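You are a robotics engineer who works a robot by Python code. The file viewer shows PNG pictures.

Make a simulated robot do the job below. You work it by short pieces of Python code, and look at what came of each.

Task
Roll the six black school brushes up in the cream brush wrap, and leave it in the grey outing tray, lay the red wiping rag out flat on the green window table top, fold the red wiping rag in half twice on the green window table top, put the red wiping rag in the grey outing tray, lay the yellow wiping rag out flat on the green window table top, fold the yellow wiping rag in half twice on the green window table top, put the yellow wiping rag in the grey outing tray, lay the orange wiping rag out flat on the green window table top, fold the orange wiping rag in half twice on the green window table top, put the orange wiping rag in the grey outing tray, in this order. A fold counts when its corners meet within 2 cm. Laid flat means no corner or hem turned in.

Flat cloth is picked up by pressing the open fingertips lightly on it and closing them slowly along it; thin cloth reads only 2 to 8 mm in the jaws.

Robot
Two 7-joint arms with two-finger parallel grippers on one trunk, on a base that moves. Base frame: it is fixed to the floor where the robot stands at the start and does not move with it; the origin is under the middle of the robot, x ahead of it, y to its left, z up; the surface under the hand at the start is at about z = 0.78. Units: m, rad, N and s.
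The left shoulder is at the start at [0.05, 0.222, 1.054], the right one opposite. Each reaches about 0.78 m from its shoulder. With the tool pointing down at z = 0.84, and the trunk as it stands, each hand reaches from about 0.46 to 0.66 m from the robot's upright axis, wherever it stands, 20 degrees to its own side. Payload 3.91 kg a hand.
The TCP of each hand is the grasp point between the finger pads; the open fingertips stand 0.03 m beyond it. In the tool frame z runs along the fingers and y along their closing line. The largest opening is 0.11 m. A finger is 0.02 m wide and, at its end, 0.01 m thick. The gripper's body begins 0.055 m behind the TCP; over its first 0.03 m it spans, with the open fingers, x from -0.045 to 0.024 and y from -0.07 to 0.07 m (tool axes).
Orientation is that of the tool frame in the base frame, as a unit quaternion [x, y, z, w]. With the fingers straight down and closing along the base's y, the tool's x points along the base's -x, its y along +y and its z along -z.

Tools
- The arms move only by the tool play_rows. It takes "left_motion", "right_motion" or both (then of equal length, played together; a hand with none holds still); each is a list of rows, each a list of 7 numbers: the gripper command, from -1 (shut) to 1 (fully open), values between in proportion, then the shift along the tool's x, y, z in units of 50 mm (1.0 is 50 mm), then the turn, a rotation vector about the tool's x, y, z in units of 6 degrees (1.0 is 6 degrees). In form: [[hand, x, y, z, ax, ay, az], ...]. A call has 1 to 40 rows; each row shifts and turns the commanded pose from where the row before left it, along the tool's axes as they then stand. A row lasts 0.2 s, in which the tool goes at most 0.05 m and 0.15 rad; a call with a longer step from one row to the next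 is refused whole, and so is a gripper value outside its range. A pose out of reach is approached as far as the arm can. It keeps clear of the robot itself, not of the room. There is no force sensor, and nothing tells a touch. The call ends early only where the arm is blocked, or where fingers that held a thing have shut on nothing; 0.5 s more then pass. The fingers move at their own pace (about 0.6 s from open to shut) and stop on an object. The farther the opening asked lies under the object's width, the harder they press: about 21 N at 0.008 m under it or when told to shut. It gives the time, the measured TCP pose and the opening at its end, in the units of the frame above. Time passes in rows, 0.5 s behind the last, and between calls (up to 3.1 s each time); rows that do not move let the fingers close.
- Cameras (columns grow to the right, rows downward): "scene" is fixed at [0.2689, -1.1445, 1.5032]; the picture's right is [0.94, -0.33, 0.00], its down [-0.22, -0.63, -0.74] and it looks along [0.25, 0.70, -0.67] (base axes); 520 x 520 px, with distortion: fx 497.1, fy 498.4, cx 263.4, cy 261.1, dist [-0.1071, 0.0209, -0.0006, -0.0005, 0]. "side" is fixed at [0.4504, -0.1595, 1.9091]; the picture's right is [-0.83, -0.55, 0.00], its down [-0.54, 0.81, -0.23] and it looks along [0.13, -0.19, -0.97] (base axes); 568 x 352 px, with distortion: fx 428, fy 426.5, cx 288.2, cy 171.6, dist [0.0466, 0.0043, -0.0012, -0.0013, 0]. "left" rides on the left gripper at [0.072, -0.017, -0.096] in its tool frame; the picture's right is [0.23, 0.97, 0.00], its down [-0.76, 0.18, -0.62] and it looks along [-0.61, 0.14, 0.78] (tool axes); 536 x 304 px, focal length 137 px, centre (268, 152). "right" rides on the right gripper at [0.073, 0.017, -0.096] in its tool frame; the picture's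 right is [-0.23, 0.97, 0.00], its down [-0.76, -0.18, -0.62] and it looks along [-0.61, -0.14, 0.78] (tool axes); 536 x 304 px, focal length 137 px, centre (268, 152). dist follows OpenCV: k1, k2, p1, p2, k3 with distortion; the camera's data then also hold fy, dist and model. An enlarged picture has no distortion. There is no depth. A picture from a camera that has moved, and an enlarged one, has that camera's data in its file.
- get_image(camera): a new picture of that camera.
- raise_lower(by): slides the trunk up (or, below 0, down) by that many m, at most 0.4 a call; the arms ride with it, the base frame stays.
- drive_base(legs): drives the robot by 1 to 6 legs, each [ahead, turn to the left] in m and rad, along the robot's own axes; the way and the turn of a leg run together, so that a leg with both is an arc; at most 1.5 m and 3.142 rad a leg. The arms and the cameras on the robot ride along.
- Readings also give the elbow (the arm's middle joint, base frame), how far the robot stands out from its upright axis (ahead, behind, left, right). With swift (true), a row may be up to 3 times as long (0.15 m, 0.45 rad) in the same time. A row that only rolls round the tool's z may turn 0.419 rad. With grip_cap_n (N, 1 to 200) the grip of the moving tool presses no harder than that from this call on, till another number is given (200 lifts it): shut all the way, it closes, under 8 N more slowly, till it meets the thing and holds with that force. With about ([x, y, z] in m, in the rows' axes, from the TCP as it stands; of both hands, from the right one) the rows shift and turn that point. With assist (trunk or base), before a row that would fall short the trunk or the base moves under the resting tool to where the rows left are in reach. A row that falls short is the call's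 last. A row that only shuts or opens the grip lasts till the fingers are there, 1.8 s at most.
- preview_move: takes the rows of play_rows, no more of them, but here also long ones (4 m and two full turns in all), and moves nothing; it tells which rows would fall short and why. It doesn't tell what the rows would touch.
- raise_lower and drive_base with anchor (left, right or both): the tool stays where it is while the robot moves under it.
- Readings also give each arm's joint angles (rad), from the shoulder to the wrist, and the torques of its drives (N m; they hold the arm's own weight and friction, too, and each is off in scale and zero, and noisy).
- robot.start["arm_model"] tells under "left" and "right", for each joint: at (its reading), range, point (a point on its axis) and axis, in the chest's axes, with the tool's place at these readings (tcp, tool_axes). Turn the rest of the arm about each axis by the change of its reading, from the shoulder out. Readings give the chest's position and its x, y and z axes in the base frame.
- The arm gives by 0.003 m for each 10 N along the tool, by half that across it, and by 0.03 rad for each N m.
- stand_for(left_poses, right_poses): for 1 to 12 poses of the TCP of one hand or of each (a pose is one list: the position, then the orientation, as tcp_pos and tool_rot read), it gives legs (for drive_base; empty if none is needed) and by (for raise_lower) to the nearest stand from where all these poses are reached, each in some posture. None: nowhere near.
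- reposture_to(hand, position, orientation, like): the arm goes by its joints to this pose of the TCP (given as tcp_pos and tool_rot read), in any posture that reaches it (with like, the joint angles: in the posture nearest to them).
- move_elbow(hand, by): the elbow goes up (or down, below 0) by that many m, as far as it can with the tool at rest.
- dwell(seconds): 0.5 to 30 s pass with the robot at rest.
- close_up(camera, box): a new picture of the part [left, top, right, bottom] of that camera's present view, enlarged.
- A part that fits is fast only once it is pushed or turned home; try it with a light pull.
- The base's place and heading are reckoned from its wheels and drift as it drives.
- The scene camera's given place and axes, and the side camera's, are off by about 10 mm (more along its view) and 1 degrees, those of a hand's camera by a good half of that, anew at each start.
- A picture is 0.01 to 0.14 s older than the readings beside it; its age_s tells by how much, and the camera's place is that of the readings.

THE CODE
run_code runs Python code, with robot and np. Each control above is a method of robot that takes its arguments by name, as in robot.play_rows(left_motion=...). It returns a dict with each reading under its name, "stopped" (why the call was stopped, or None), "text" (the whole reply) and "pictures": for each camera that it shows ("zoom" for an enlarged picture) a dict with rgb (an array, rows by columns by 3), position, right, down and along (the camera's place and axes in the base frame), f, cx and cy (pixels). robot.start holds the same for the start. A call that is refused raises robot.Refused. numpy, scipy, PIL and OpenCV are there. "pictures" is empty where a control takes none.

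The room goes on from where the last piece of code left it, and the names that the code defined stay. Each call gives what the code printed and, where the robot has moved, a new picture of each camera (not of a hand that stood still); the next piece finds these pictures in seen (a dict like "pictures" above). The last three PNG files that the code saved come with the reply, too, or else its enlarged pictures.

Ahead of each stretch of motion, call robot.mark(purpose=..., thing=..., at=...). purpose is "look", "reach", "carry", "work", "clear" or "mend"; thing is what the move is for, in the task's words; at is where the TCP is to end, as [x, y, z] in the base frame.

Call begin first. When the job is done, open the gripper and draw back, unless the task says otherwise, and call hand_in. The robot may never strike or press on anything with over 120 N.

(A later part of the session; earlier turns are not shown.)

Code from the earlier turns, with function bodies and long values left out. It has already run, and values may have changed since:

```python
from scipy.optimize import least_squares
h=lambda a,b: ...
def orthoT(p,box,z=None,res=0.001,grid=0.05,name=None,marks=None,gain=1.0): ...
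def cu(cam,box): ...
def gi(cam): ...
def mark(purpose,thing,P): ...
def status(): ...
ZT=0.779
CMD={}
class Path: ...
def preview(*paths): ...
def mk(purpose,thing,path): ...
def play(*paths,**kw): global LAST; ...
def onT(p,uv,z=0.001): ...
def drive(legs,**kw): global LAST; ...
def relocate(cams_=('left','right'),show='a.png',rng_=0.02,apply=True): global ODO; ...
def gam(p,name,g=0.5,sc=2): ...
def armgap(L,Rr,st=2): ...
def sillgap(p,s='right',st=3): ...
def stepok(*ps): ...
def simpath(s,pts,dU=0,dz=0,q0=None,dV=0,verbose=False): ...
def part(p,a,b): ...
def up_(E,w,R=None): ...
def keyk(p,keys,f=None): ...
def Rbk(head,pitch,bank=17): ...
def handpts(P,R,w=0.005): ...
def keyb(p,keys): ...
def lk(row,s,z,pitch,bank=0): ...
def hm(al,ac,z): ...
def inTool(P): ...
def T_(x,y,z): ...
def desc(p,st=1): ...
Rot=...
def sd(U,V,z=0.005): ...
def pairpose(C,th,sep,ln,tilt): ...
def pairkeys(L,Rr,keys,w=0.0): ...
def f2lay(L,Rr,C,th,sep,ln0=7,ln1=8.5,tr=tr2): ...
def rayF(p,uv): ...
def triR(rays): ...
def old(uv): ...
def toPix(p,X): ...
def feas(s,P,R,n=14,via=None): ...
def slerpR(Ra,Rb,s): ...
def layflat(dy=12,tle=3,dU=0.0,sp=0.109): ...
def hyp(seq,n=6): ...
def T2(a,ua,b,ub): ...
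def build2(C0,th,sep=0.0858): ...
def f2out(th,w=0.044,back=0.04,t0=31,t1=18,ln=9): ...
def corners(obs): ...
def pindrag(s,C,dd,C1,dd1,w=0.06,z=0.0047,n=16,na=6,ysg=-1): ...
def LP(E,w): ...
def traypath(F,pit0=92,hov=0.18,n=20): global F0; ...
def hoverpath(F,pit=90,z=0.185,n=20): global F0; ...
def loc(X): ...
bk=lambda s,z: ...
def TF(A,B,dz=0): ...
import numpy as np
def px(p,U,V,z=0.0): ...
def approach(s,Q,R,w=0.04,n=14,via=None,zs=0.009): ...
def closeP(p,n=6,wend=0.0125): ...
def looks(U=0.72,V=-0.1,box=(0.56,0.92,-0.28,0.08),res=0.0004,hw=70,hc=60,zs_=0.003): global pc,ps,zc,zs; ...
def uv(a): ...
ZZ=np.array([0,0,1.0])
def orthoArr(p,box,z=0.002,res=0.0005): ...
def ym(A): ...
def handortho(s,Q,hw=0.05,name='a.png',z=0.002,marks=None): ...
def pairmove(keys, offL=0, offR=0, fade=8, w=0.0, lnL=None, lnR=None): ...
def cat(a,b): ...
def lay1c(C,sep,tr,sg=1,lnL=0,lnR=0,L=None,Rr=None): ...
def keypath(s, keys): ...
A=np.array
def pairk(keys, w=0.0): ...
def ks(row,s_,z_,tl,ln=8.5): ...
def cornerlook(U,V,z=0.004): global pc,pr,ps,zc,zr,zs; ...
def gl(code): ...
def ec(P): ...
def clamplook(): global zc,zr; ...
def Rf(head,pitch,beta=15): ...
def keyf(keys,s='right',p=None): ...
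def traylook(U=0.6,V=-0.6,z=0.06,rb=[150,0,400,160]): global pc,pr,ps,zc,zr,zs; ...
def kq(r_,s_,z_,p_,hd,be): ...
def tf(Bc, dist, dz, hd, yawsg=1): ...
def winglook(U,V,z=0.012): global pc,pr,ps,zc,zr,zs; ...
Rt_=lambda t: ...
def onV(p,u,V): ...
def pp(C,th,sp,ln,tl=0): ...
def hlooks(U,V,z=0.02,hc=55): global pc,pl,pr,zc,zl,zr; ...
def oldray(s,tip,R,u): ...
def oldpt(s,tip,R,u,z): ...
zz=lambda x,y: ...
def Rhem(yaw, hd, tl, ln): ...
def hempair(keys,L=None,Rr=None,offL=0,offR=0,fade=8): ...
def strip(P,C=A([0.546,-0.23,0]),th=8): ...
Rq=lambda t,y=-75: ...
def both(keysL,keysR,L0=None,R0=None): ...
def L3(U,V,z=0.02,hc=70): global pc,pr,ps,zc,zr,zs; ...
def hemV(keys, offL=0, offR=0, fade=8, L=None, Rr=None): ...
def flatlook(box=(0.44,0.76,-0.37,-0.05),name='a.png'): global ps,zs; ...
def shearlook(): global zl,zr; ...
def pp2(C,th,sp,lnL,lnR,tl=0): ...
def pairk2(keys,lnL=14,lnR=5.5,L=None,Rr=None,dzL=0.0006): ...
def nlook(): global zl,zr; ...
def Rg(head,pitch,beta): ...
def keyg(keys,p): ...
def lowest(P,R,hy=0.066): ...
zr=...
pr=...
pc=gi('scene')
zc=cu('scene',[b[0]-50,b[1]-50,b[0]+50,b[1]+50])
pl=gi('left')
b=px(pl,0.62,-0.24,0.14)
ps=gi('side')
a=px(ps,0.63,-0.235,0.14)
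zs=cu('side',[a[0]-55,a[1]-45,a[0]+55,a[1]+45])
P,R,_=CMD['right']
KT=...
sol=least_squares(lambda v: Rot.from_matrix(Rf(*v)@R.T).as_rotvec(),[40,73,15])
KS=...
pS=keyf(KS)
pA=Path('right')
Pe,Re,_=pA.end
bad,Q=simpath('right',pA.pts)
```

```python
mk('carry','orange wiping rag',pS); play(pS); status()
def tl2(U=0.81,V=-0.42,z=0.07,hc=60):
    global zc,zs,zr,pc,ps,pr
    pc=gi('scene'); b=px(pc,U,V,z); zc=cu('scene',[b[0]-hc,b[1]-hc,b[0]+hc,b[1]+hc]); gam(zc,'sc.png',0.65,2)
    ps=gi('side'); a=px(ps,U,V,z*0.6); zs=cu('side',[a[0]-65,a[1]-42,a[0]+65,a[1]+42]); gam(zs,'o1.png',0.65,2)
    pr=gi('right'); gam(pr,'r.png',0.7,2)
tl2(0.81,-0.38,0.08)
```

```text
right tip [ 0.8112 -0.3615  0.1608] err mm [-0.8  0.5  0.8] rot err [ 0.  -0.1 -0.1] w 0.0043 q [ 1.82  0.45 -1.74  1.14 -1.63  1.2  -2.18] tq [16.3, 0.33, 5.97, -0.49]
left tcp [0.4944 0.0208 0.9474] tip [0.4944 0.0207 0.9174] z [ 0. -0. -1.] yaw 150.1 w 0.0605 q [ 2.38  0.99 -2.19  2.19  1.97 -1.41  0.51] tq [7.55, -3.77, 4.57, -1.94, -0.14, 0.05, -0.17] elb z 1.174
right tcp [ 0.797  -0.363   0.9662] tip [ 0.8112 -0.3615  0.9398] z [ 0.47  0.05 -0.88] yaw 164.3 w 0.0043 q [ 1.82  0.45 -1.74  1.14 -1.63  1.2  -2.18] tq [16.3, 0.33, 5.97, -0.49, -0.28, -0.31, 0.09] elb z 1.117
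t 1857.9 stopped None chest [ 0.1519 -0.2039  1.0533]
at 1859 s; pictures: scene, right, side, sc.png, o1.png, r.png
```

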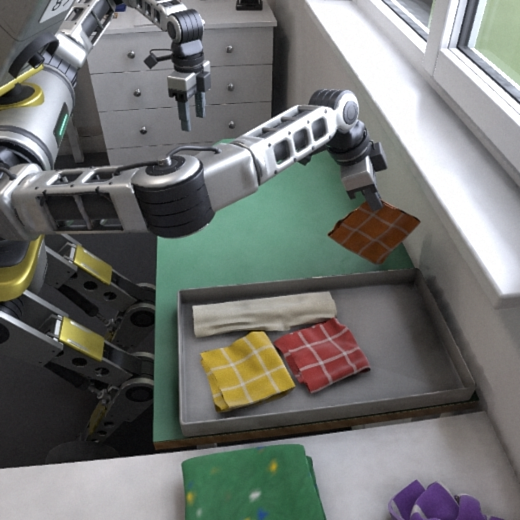

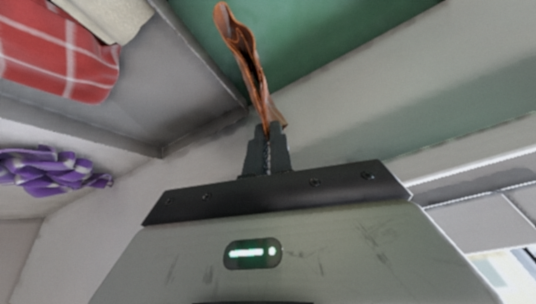

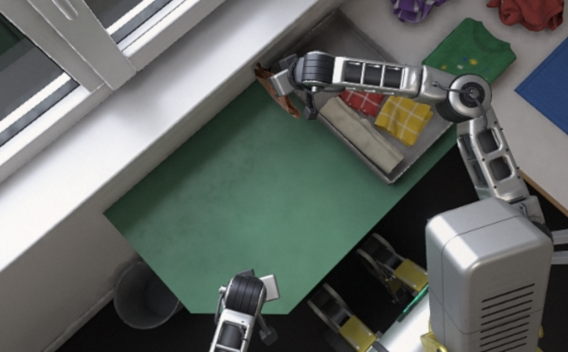

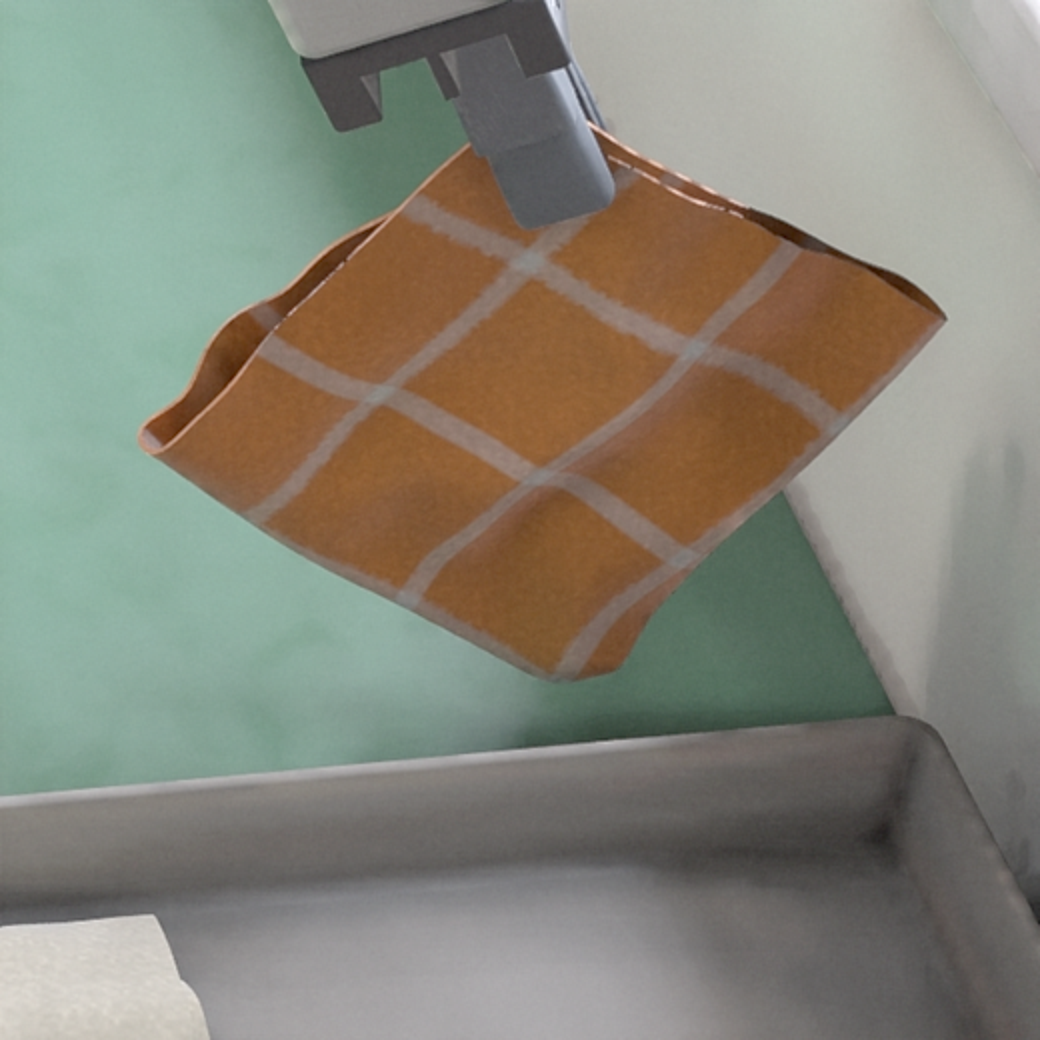

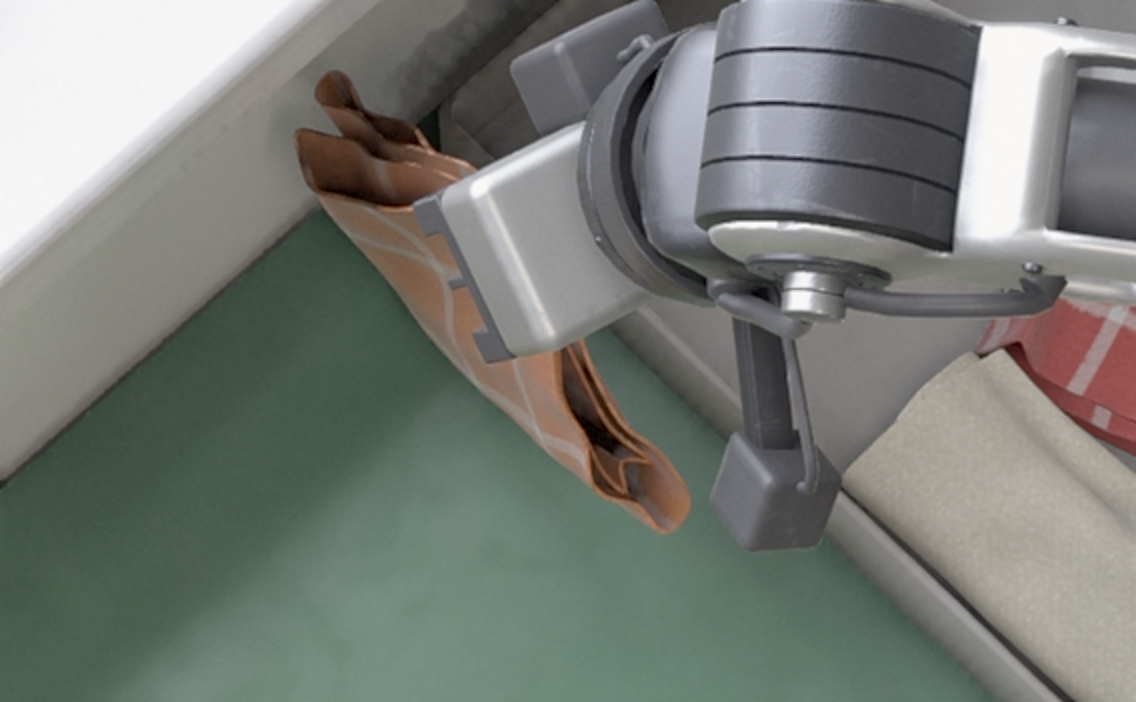

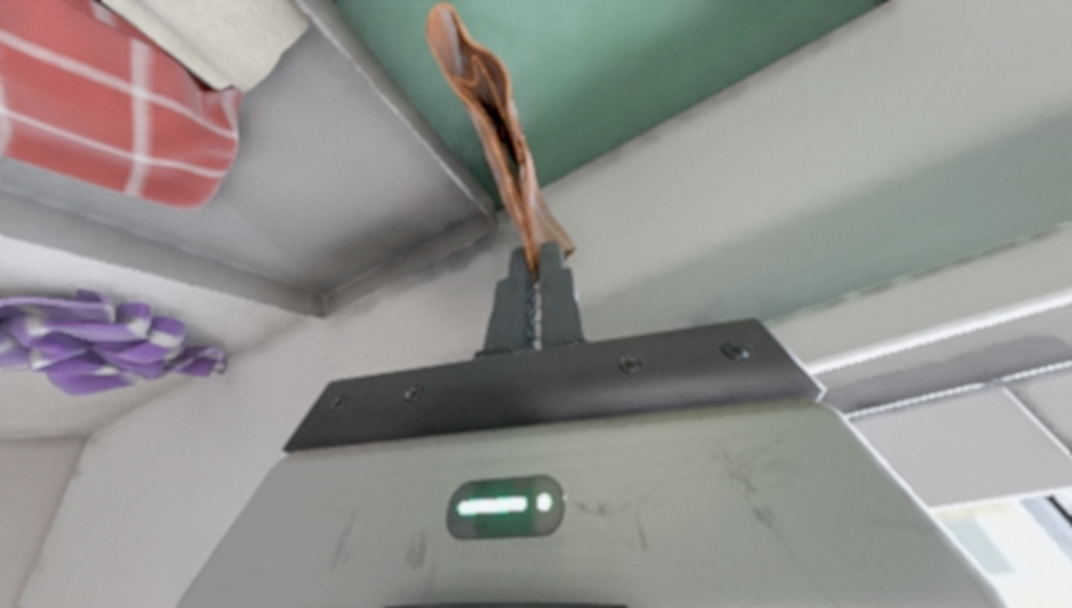

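```python
print('ends',T2(zc,(945,318),zs,(335,74)),'rf',T2(zc,(145,445),zs,(675,528)))
o,dv=rayF(zc,h(570,682)); print([ (o+dv*((V-o[1])/dv[1])).round(4) for V in (-0.37,-0.36,-0.35)])
print('rim',onT(zc,h(600,742),0.04),onT(zc,h(905,716),0.04),'floor corner',onT(zc,h(880,838),0.0033),'roll end',onT(zc,h(152,915),0.025))
```

```text
ends (array([ 0.9024, -0.3696,  0.1204]), 0.8) rf (array([ 0.7321, -0.3519,  0.0865]), 0.6)
[array([ 0.8364, -0.37  ,  0.0186]), array([ 0.8412, -0.36  ,  0.0085]), array([ 0.846 , -0.35  , -0.0017])]
rim [ 0.8273 -0.4105  0.04  ] [ 0.8977 -0.4108  0.04  ] floor corner [ 0.8992 -0.4135  0.0033] roll end [ 0.7213 -0.4361  0.025 ]
at 1859 s; pictures: none, as the robot has not moved
```

```python
KT=[(0,0.812,-0.362,0.16,79,81,27,0),(5,0.81,-0.408,0.148,79,77,27,0),(8,0.808,-0.445,0.129,78,72,27,0),(11,0.804,-0.481,0.104,75,67,27,0),(14,0.798,-0.514,0.075,71,61,27,0),(17,0.791,-0.543,0.046,68,56,27,0),(20,0.784,-0.562,0.027,66,52,27,0)]
p=keyg(KT,Path('right')); print(stepok(p)); r=preview(p); sillgap(p,st=4); print(lowest(*p.end[:2]))
if 'short' not in r['text']:
    mk('carry','orange wiping rag',p); play(part(p,0,12)); tl2(0.81,-0.46,0.05); pT=p
```

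```text
max step 0.044 0.016
True
20 rows: every row is in reach
sill/wall [(0, 36, 98), (4, 39, 101), (8, 44, 105), (12, 70, 115), (16, 103, 131), (20, 131, 145)] [ 1.38  1.05 -1.59  1.27 -1.31  0.61 -2.52]
[[ 0.69  -0.62   0.037]
 [ 0.727 -0.652  0.055]
 [ 0.645 -0.545  0.072]]
right tip [ 0.8034 -0.481   0.1043] err mm [-0.6  0.   0.3] rot err [-0.1 -0.1  0.1] w 0.0043 q [ 1.64  0.83 -1.66  1.27 -1.55  0.94 -2.34] tq [13.81, 0.07, 6.86, -0.02]
at 1862 s; pictures: scene, right, side, sc.png, o1.png, r.png
```

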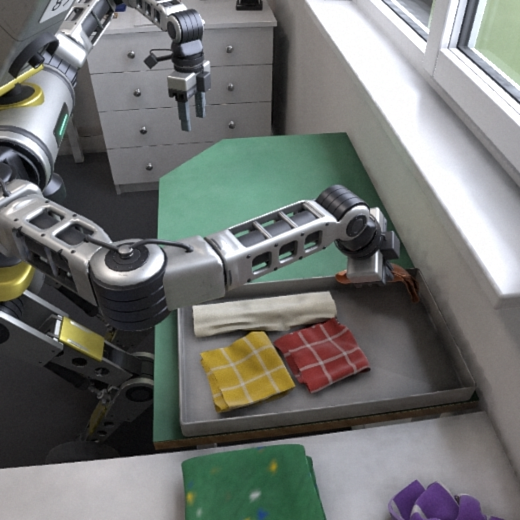

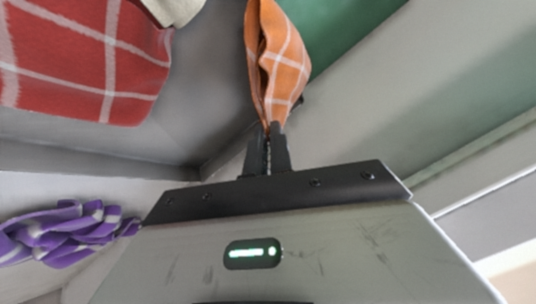

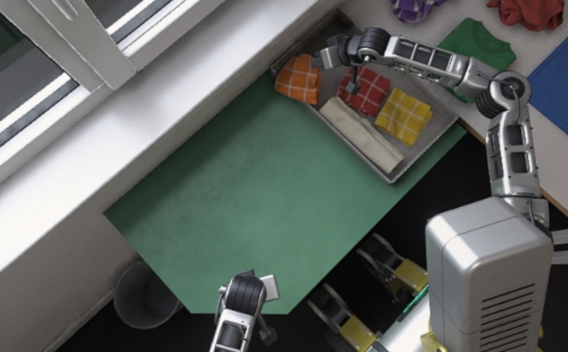

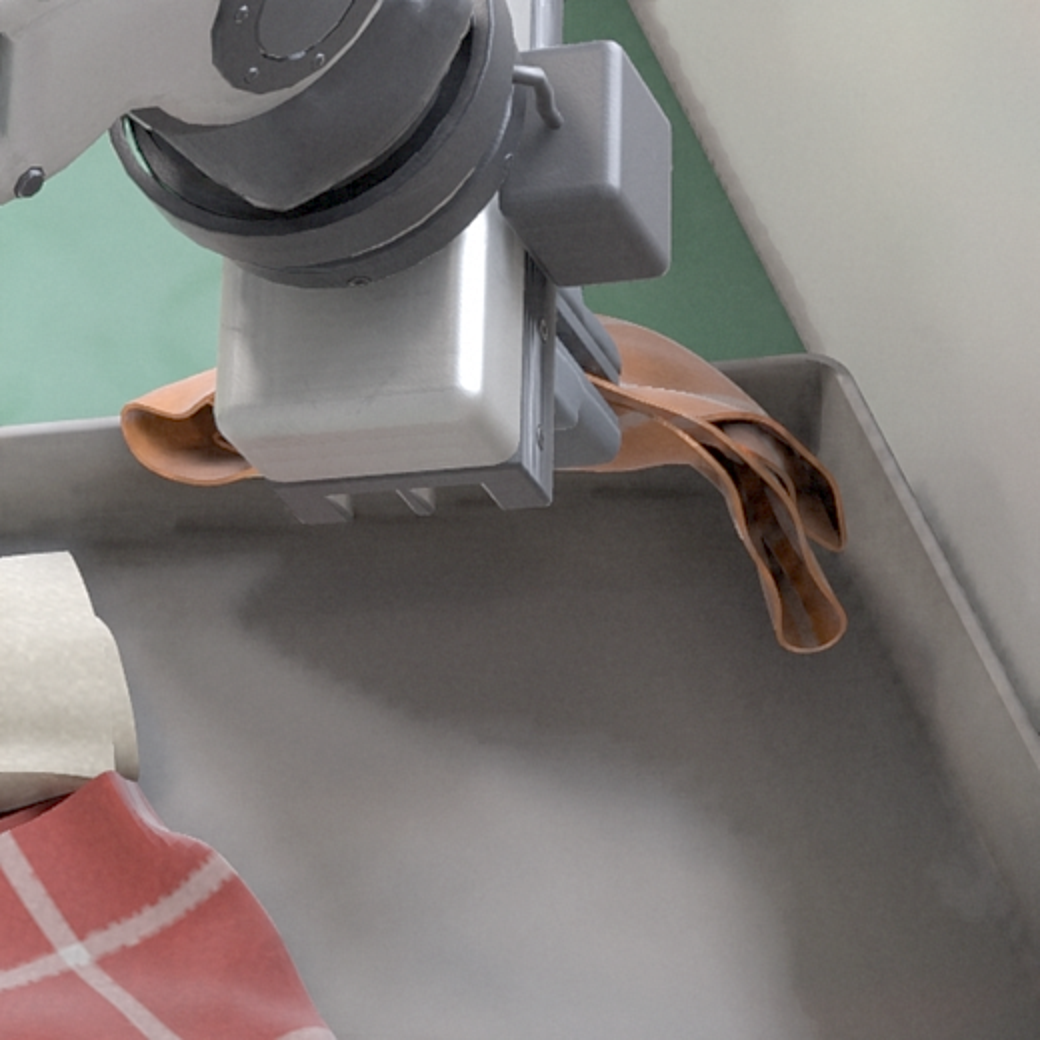

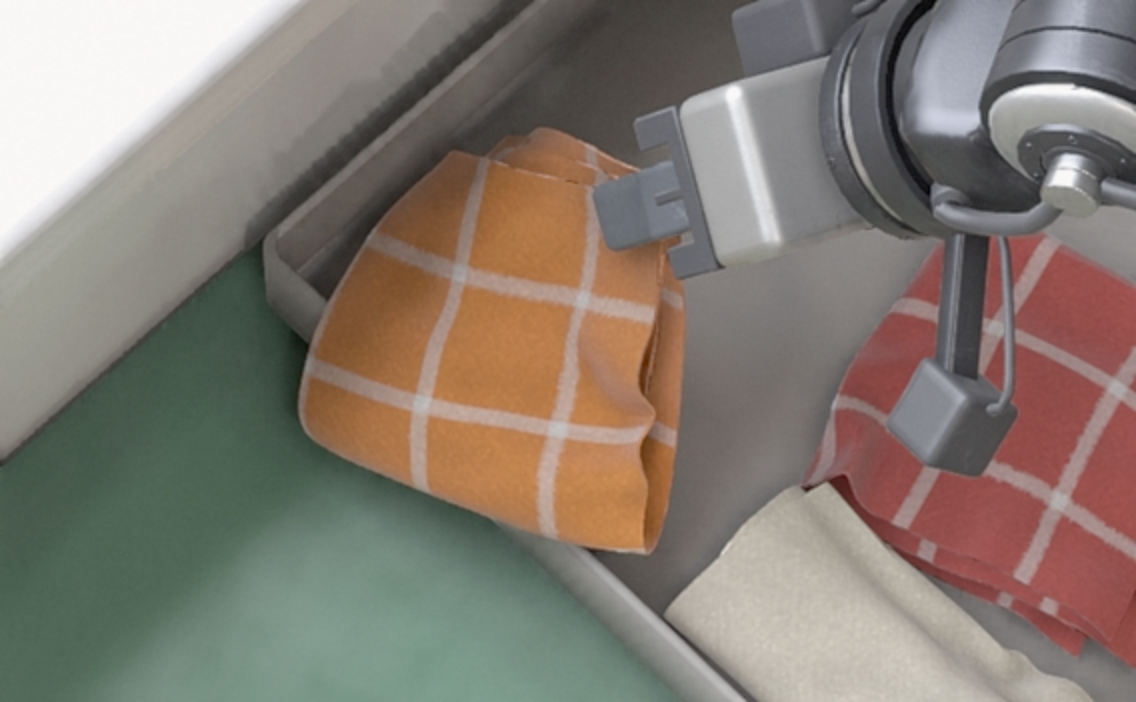

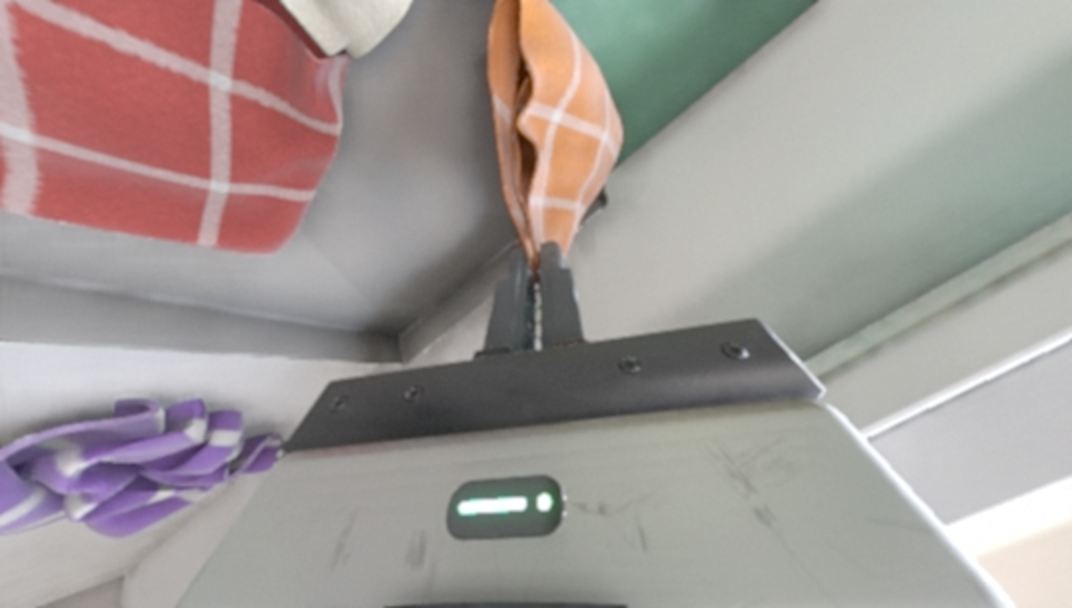

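```python
pc=gi('scene'); b=px(pc,0.865,-0.48,0.06); zc=cu('scene',[b[0]-25,b[1]-25,b[0]+25,b[1]+25]); gam(zc,'sc.png',0.6,2)
ps=gi('side'); a=px(ps,0.865,-0.48,0.06); zs=cu('side',[a[0]-27,a[1]-17,a[0]+27,a[1]+17]); gam(zs,'o1.png',0.6,2)
```

```text
at 1862 s; pictures: sc.png, o1.png
```

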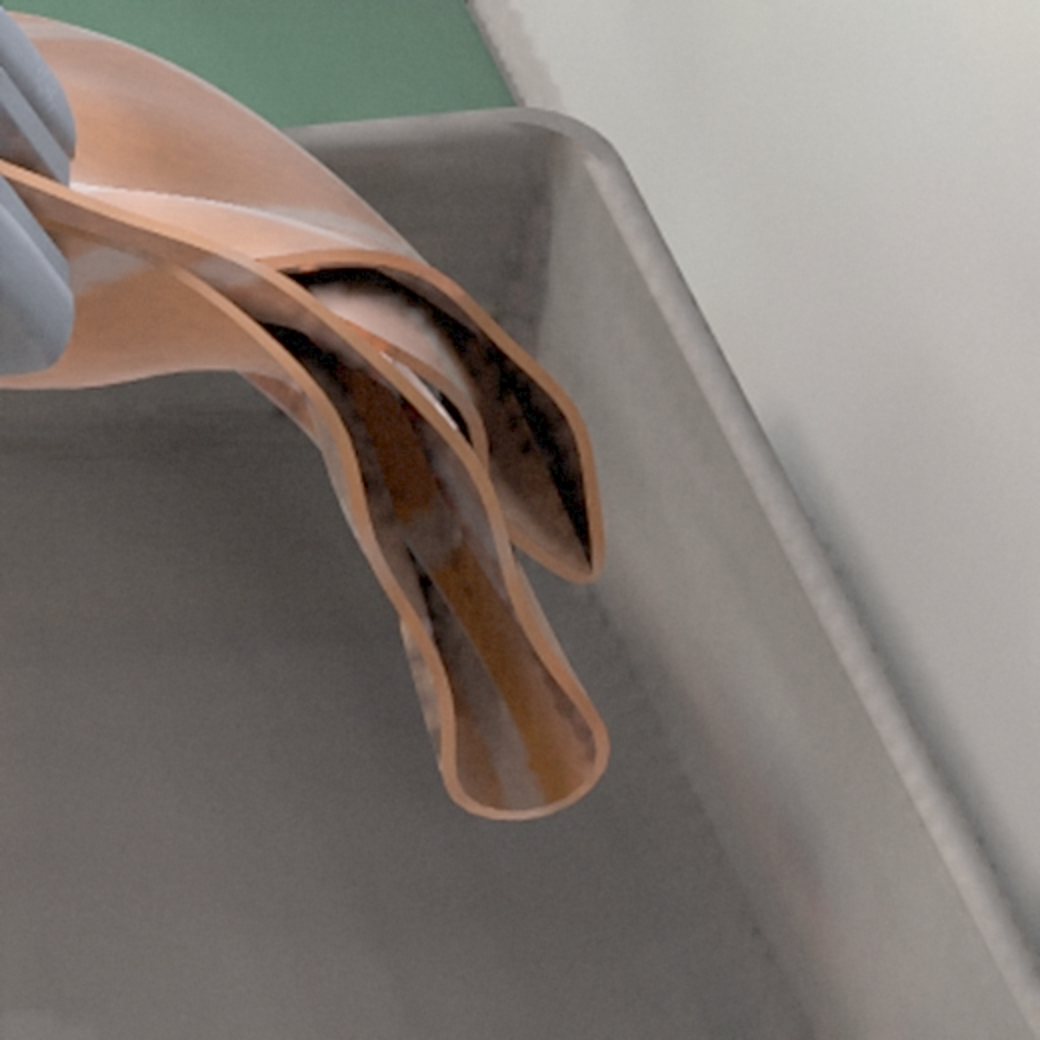

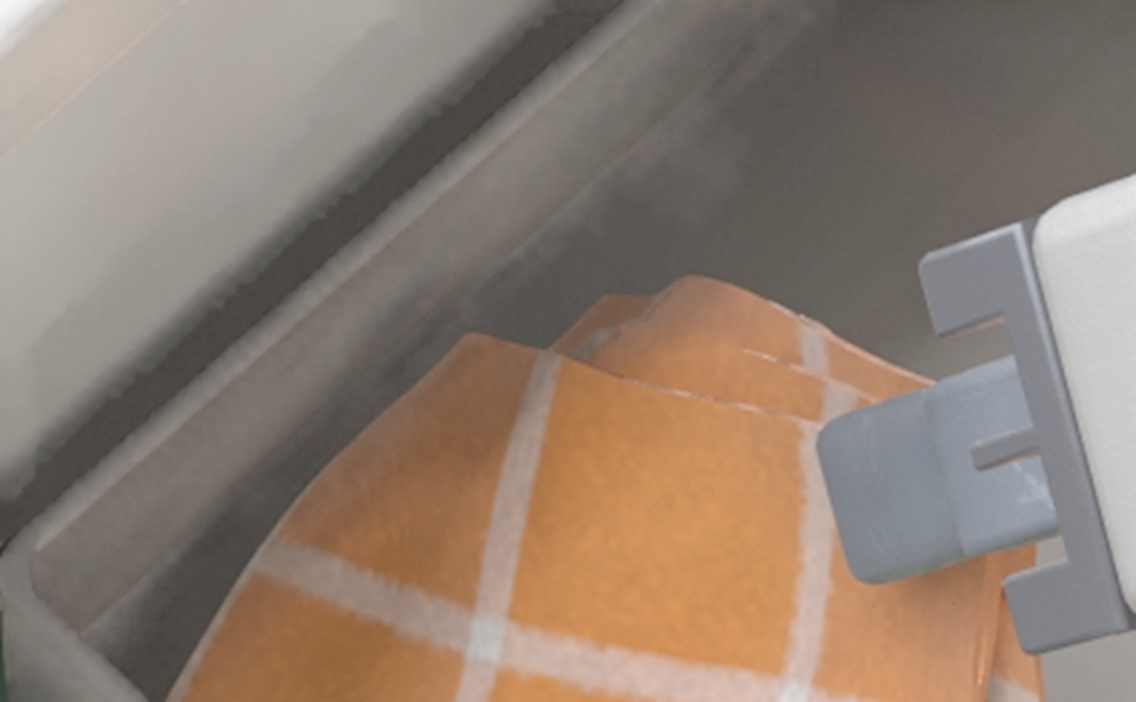

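```python
print(T2(zc,(603,760),zs,(605,297)),T2(zc,(595,578),zs,(470,335)),T2(zc,(575,405),zs,(470,335)),T2(zc,(485,470),zs,(690,277)))
for u_ in ((520,818),(592,580)):
    o,dv=rayF(zc,h(*u_)); print([ (o+dv*((V-o[1])/dv[1])).round(4) for V in (-0.50,-0.485,-0.47,-0.455)])
```

```text
(array([ 0.8728, -0.4943,  0.0441]), 0.4) (array([ 0.879 , -0.4758,  0.0474]), 1.3) (array([ 0.8742, -0.4698,  0.0636]), 0.0) (array([ 0.8549, -0.4902,  0.0791]), 0.1)
[array([ 0.8626, -0.5   ,  0.0441]), array([ 0.8723, -0.485 ,  0.0259]), array([ 0.8819, -0.47  ,  0.0077]), array([ 0.8915, -0.455 , -0.0105])]
[array([ 0.862 , -0.5   ,  0.0748]), array([ 0.8716, -0.485 ,  0.0575]), array([ 0.8812, -0.47  ,  0.0401]), array([ 0.8908, -0.455 ,  0.0228])]
at 1862 s; pictures: none, as the robot has not moved
```

```python
P,R,_=CMD['right']
K2=[(0,*P,75,67,27,0),(4,0.814,-0.512,0.099,76,63,27,0),(9,0.825,-0.55,0.09,78,58,27,0)]
p=keyg(K2,Path('right')); print(stepok(p)); r=preview(p); sillgap(p,st=3)
if 'short' not in r['text']:
    mk('carry','orange wiping rag',p); play(p); tl2(0.83,-0.51,0.04,50)
```

```text
max step 0.019 0.009
True
9 rows: every row is in reach
sill/wall [(0, 62, 112), (3, 60, 105), (6, 57, 99), (9, 57, 93)] [ 1.5   0.83 -1.49  0.91 -1.22  0.96 -2.85]
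right tip [ 0.8243 -0.5504  0.0898] err mm [-0.7 -0.4 -0.2] rot err [-0.1 -0.2 -0.2] w 0.0043 q [ 1.49  0.84 -1.48  0.92 -1.23  0.96 -2.84] tq [14.72, 0.39, 5.78, 1.21]
at 1864 s; pictures: scene, right, side, sc.png, o1.png, r.png
```

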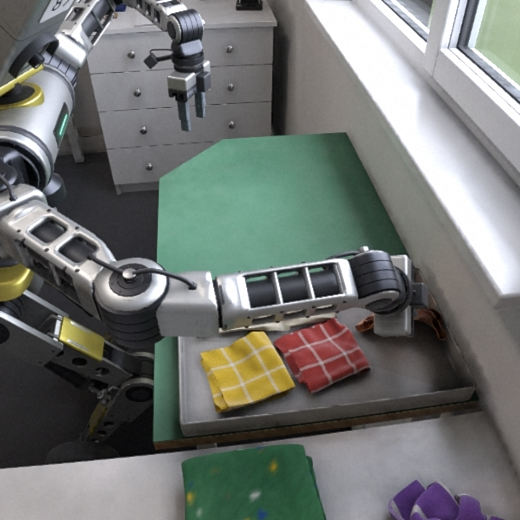

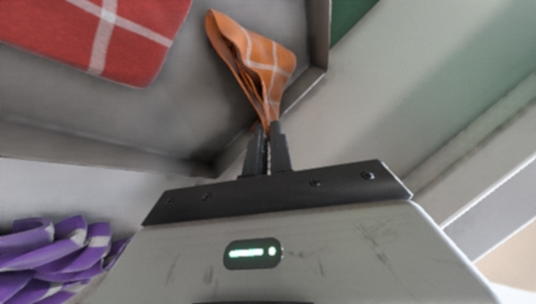

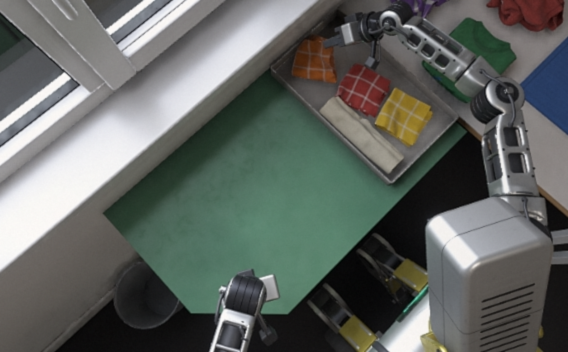

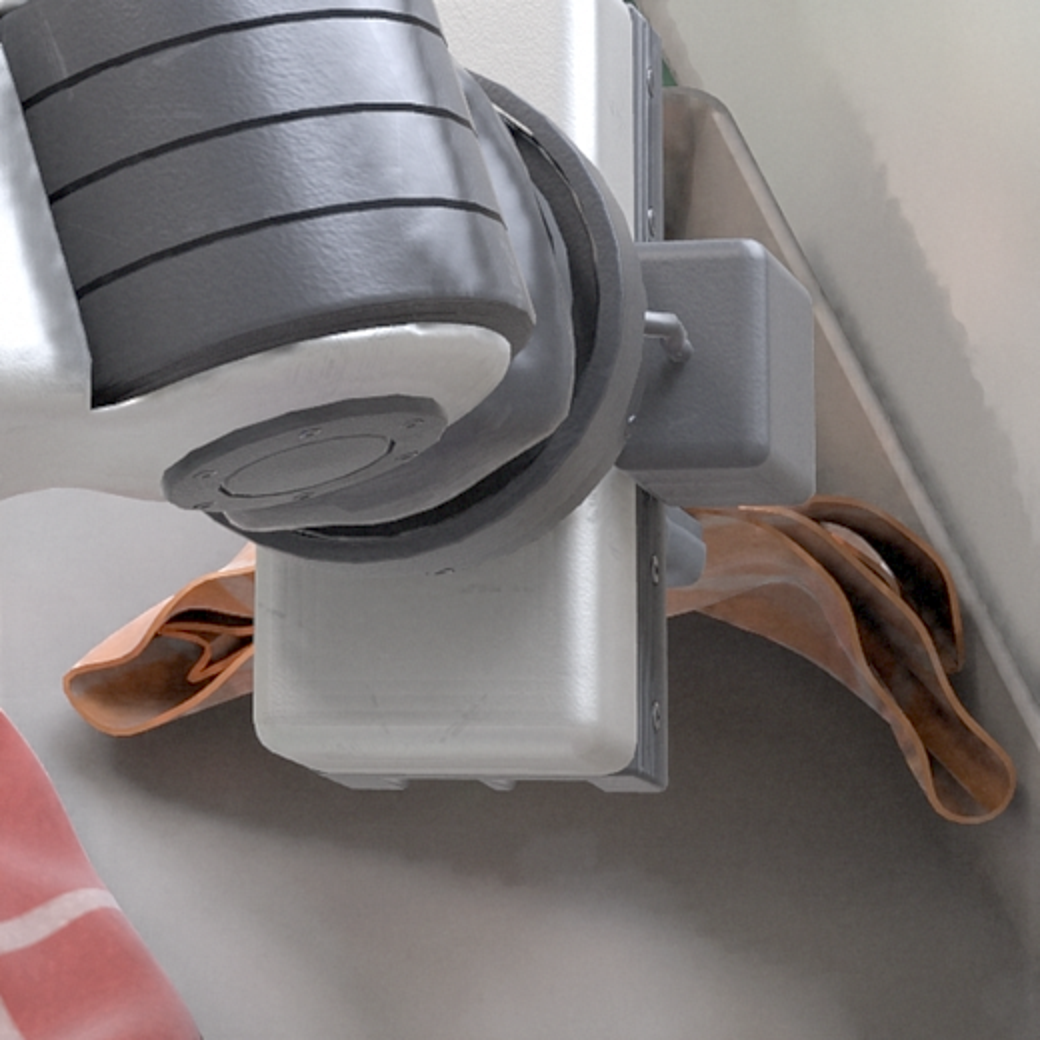

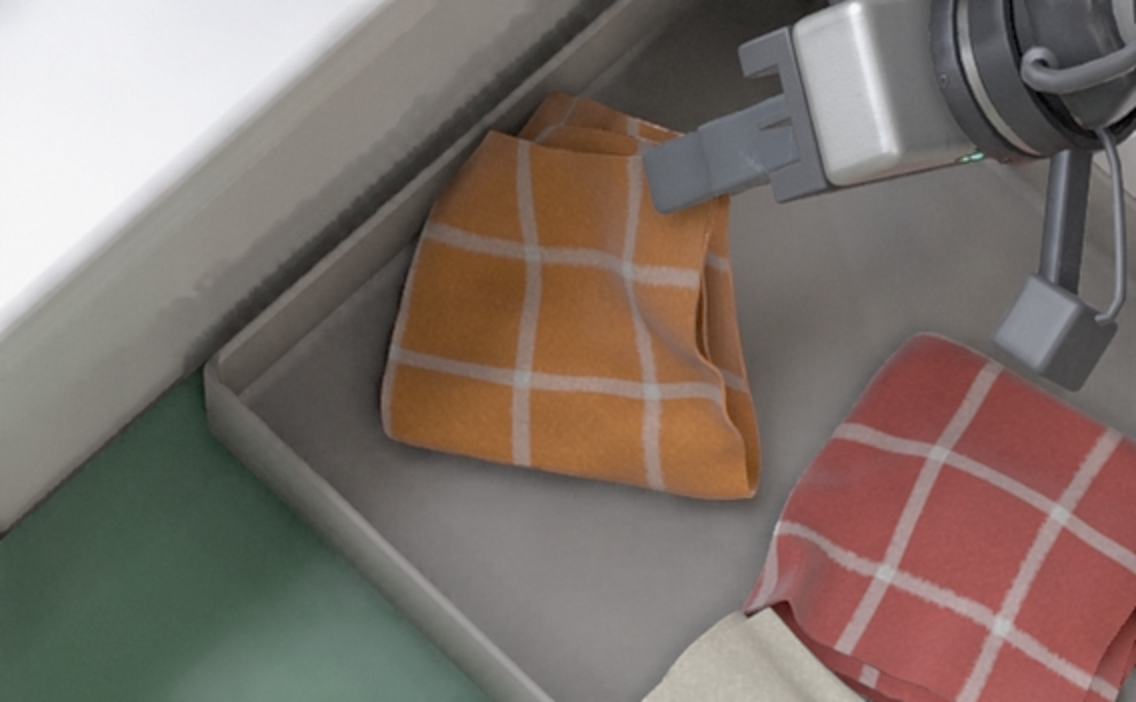

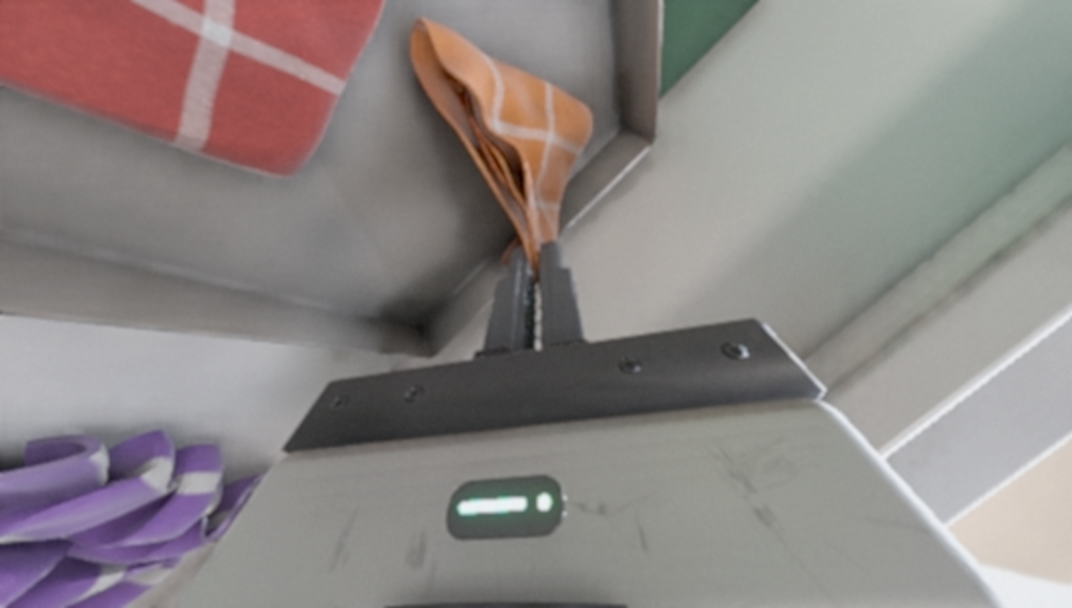

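```python
P,R,_=CMD['right']
K3=[(0,*P,78,58,27,0),(3,0.818,-0.553,0.072,76,56,27,0),(7,0.80,-0.559,0.051,71,54,27,0),(12,0.781,-0.565,0.027,65,52,27,0)]
p=keyg(K3,Path('right')); print(stepok(p)); r=preview(p); sillgap(p,st=3); print(lowest(*p.end[:2]))
if 'short' not in r['text']:
    mk('carry','orange wiping rag',p); play(p); tl2(0.82,-0.52,0.02,50)
```

```text
max step 0.025 0.008
True
12 rows: every row is in reach
sill/wall [(0, 57, 93), (3, 74, 102), (6, 95, 119), (9, 115, 135), (12, 133, 149)] [ 1.36  1.06 -1.56  1.29 -1.35  0.61 -2.47]
[[ 0.686 -0.622  0.037]
 [ 0.722 -0.654  0.055]
 [ 0.642 -0.546  0.072]]
right tip [ 0.7805 -0.5653  0.0275] err mm [-0.5 -0.3  0.5] rot err [-0.   0.   0.1] w 0.0043 q [ 1.38  1.06 -1.59  1.29 -1.33  0.6  -2.48] tq [11.66, 2.26, 6.8, 0.85]
at 1867 s; pictures: scene, right, side, sc.png, o1.png, r.png
```

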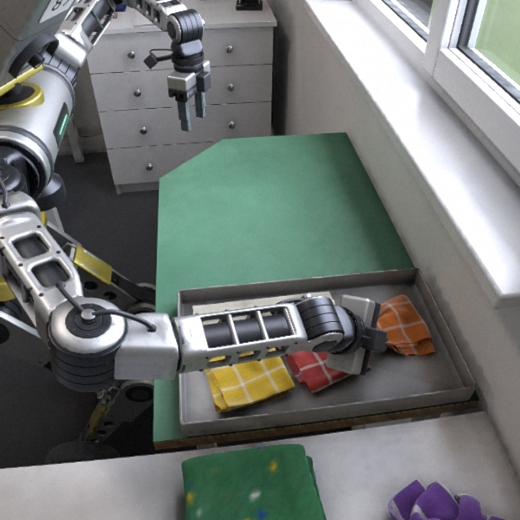

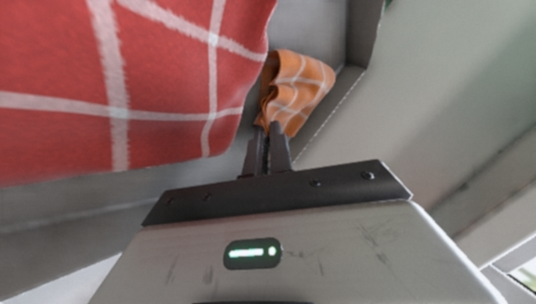

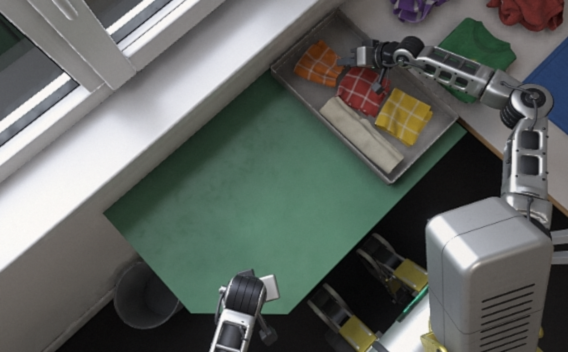

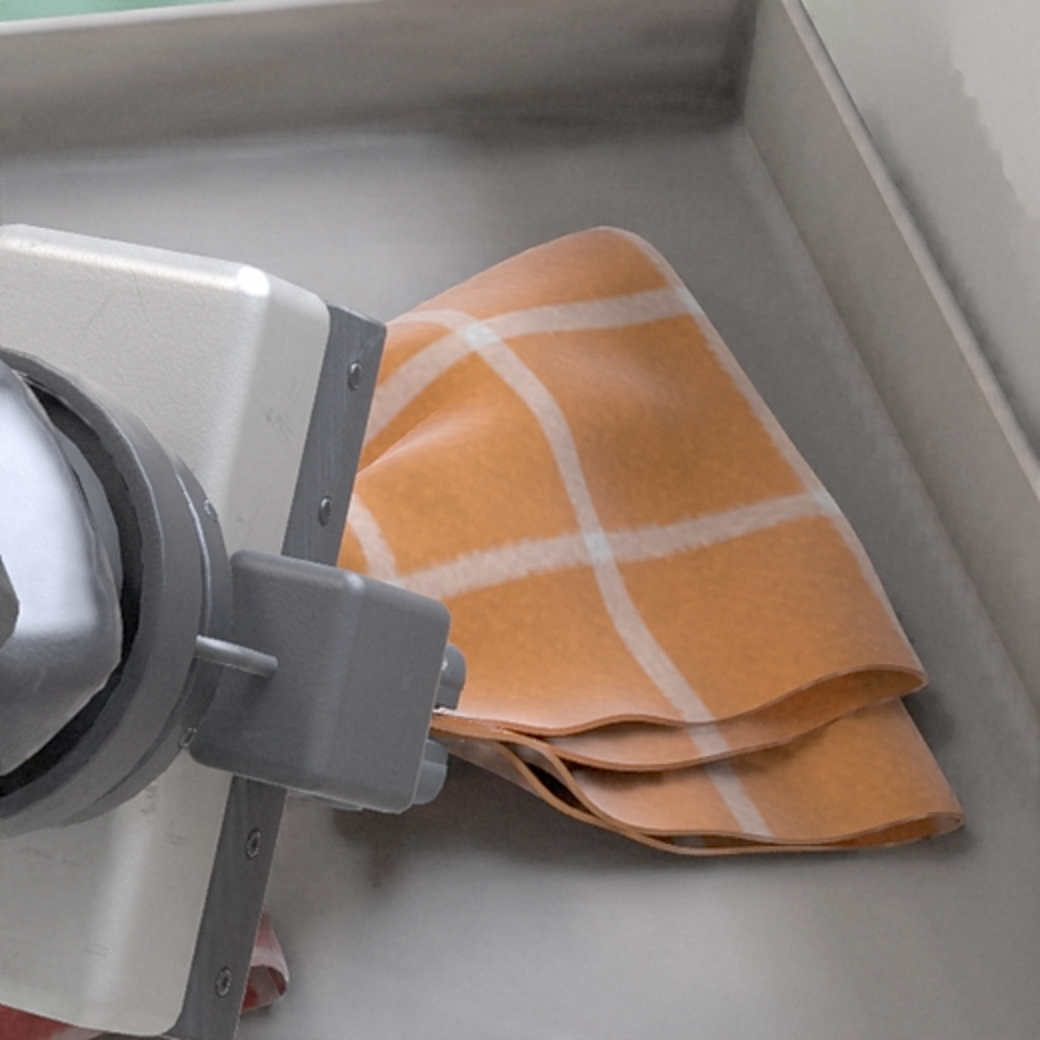

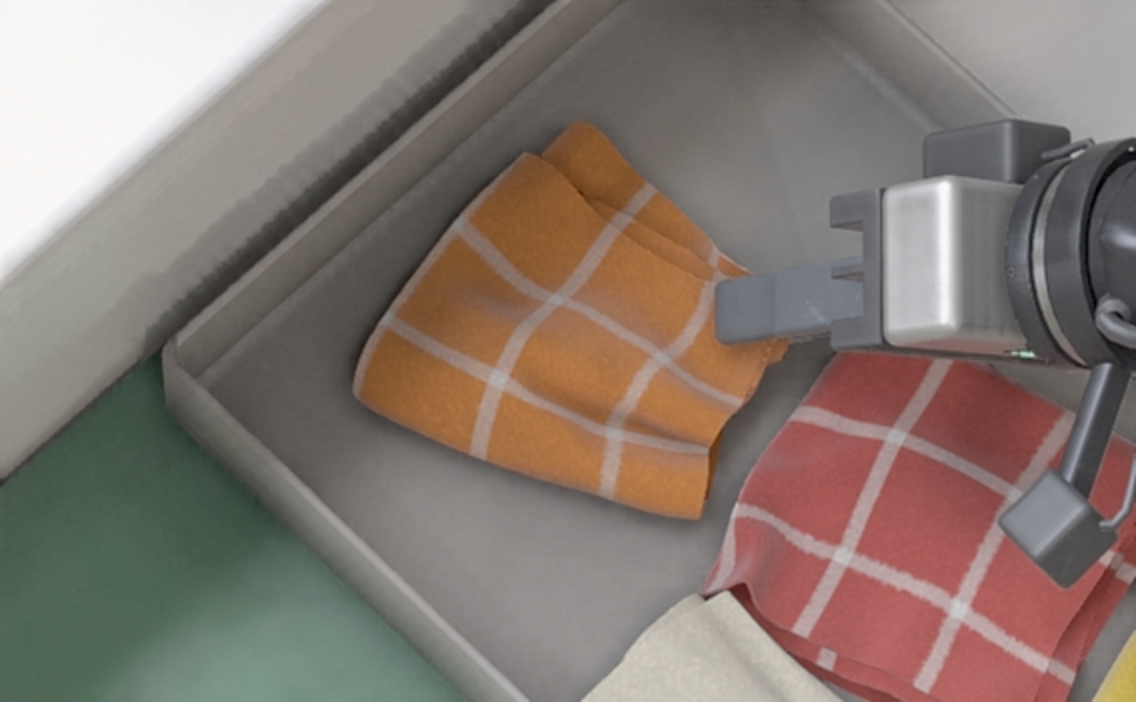

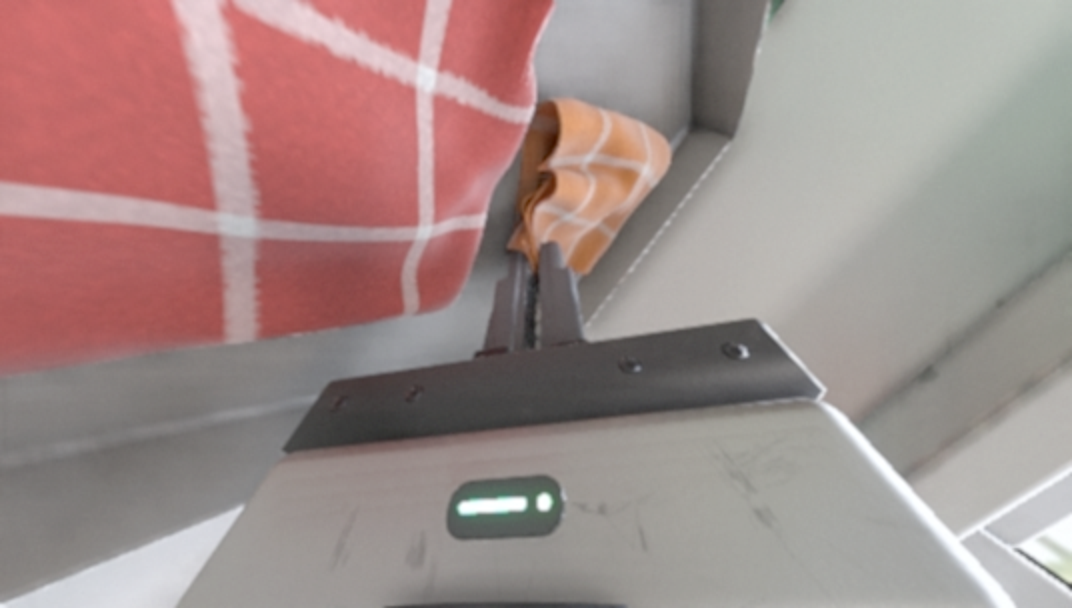

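```python
print('endTop',T2(zc,(926,682),zs,(528,153)),'endBot',T2(zc,(962,820),zs,(583,124)),'x1',T2(zc,(478,335),zs,(497,378)),'x2',T2(zc,(597,547),zs,(555,300)))
orthoT(zs,(0.70,0.92,-0.63,-0.40),z=ZT+0.01,res=0.00025,grid=0.02,name='a.png',gain=1.7)
pr=gi('right'); zr=cu('right',[235,35,355,150]); gam(zr,'r.png',0.6,2)
```

```text
endTop (array([ 0.8805, -0.5606,  0.0142]), 0.2) endBot (array([ 0.878 , -0.585 ,  0.0083]), 0.8) x1 (array([ 0.8223, -0.4878,  0.0296]), 0.3) x2 (array([ 0.8334, -0.5273,  0.0168]), 0.3)
at 1867 s; pictures: a.png, r.png
```

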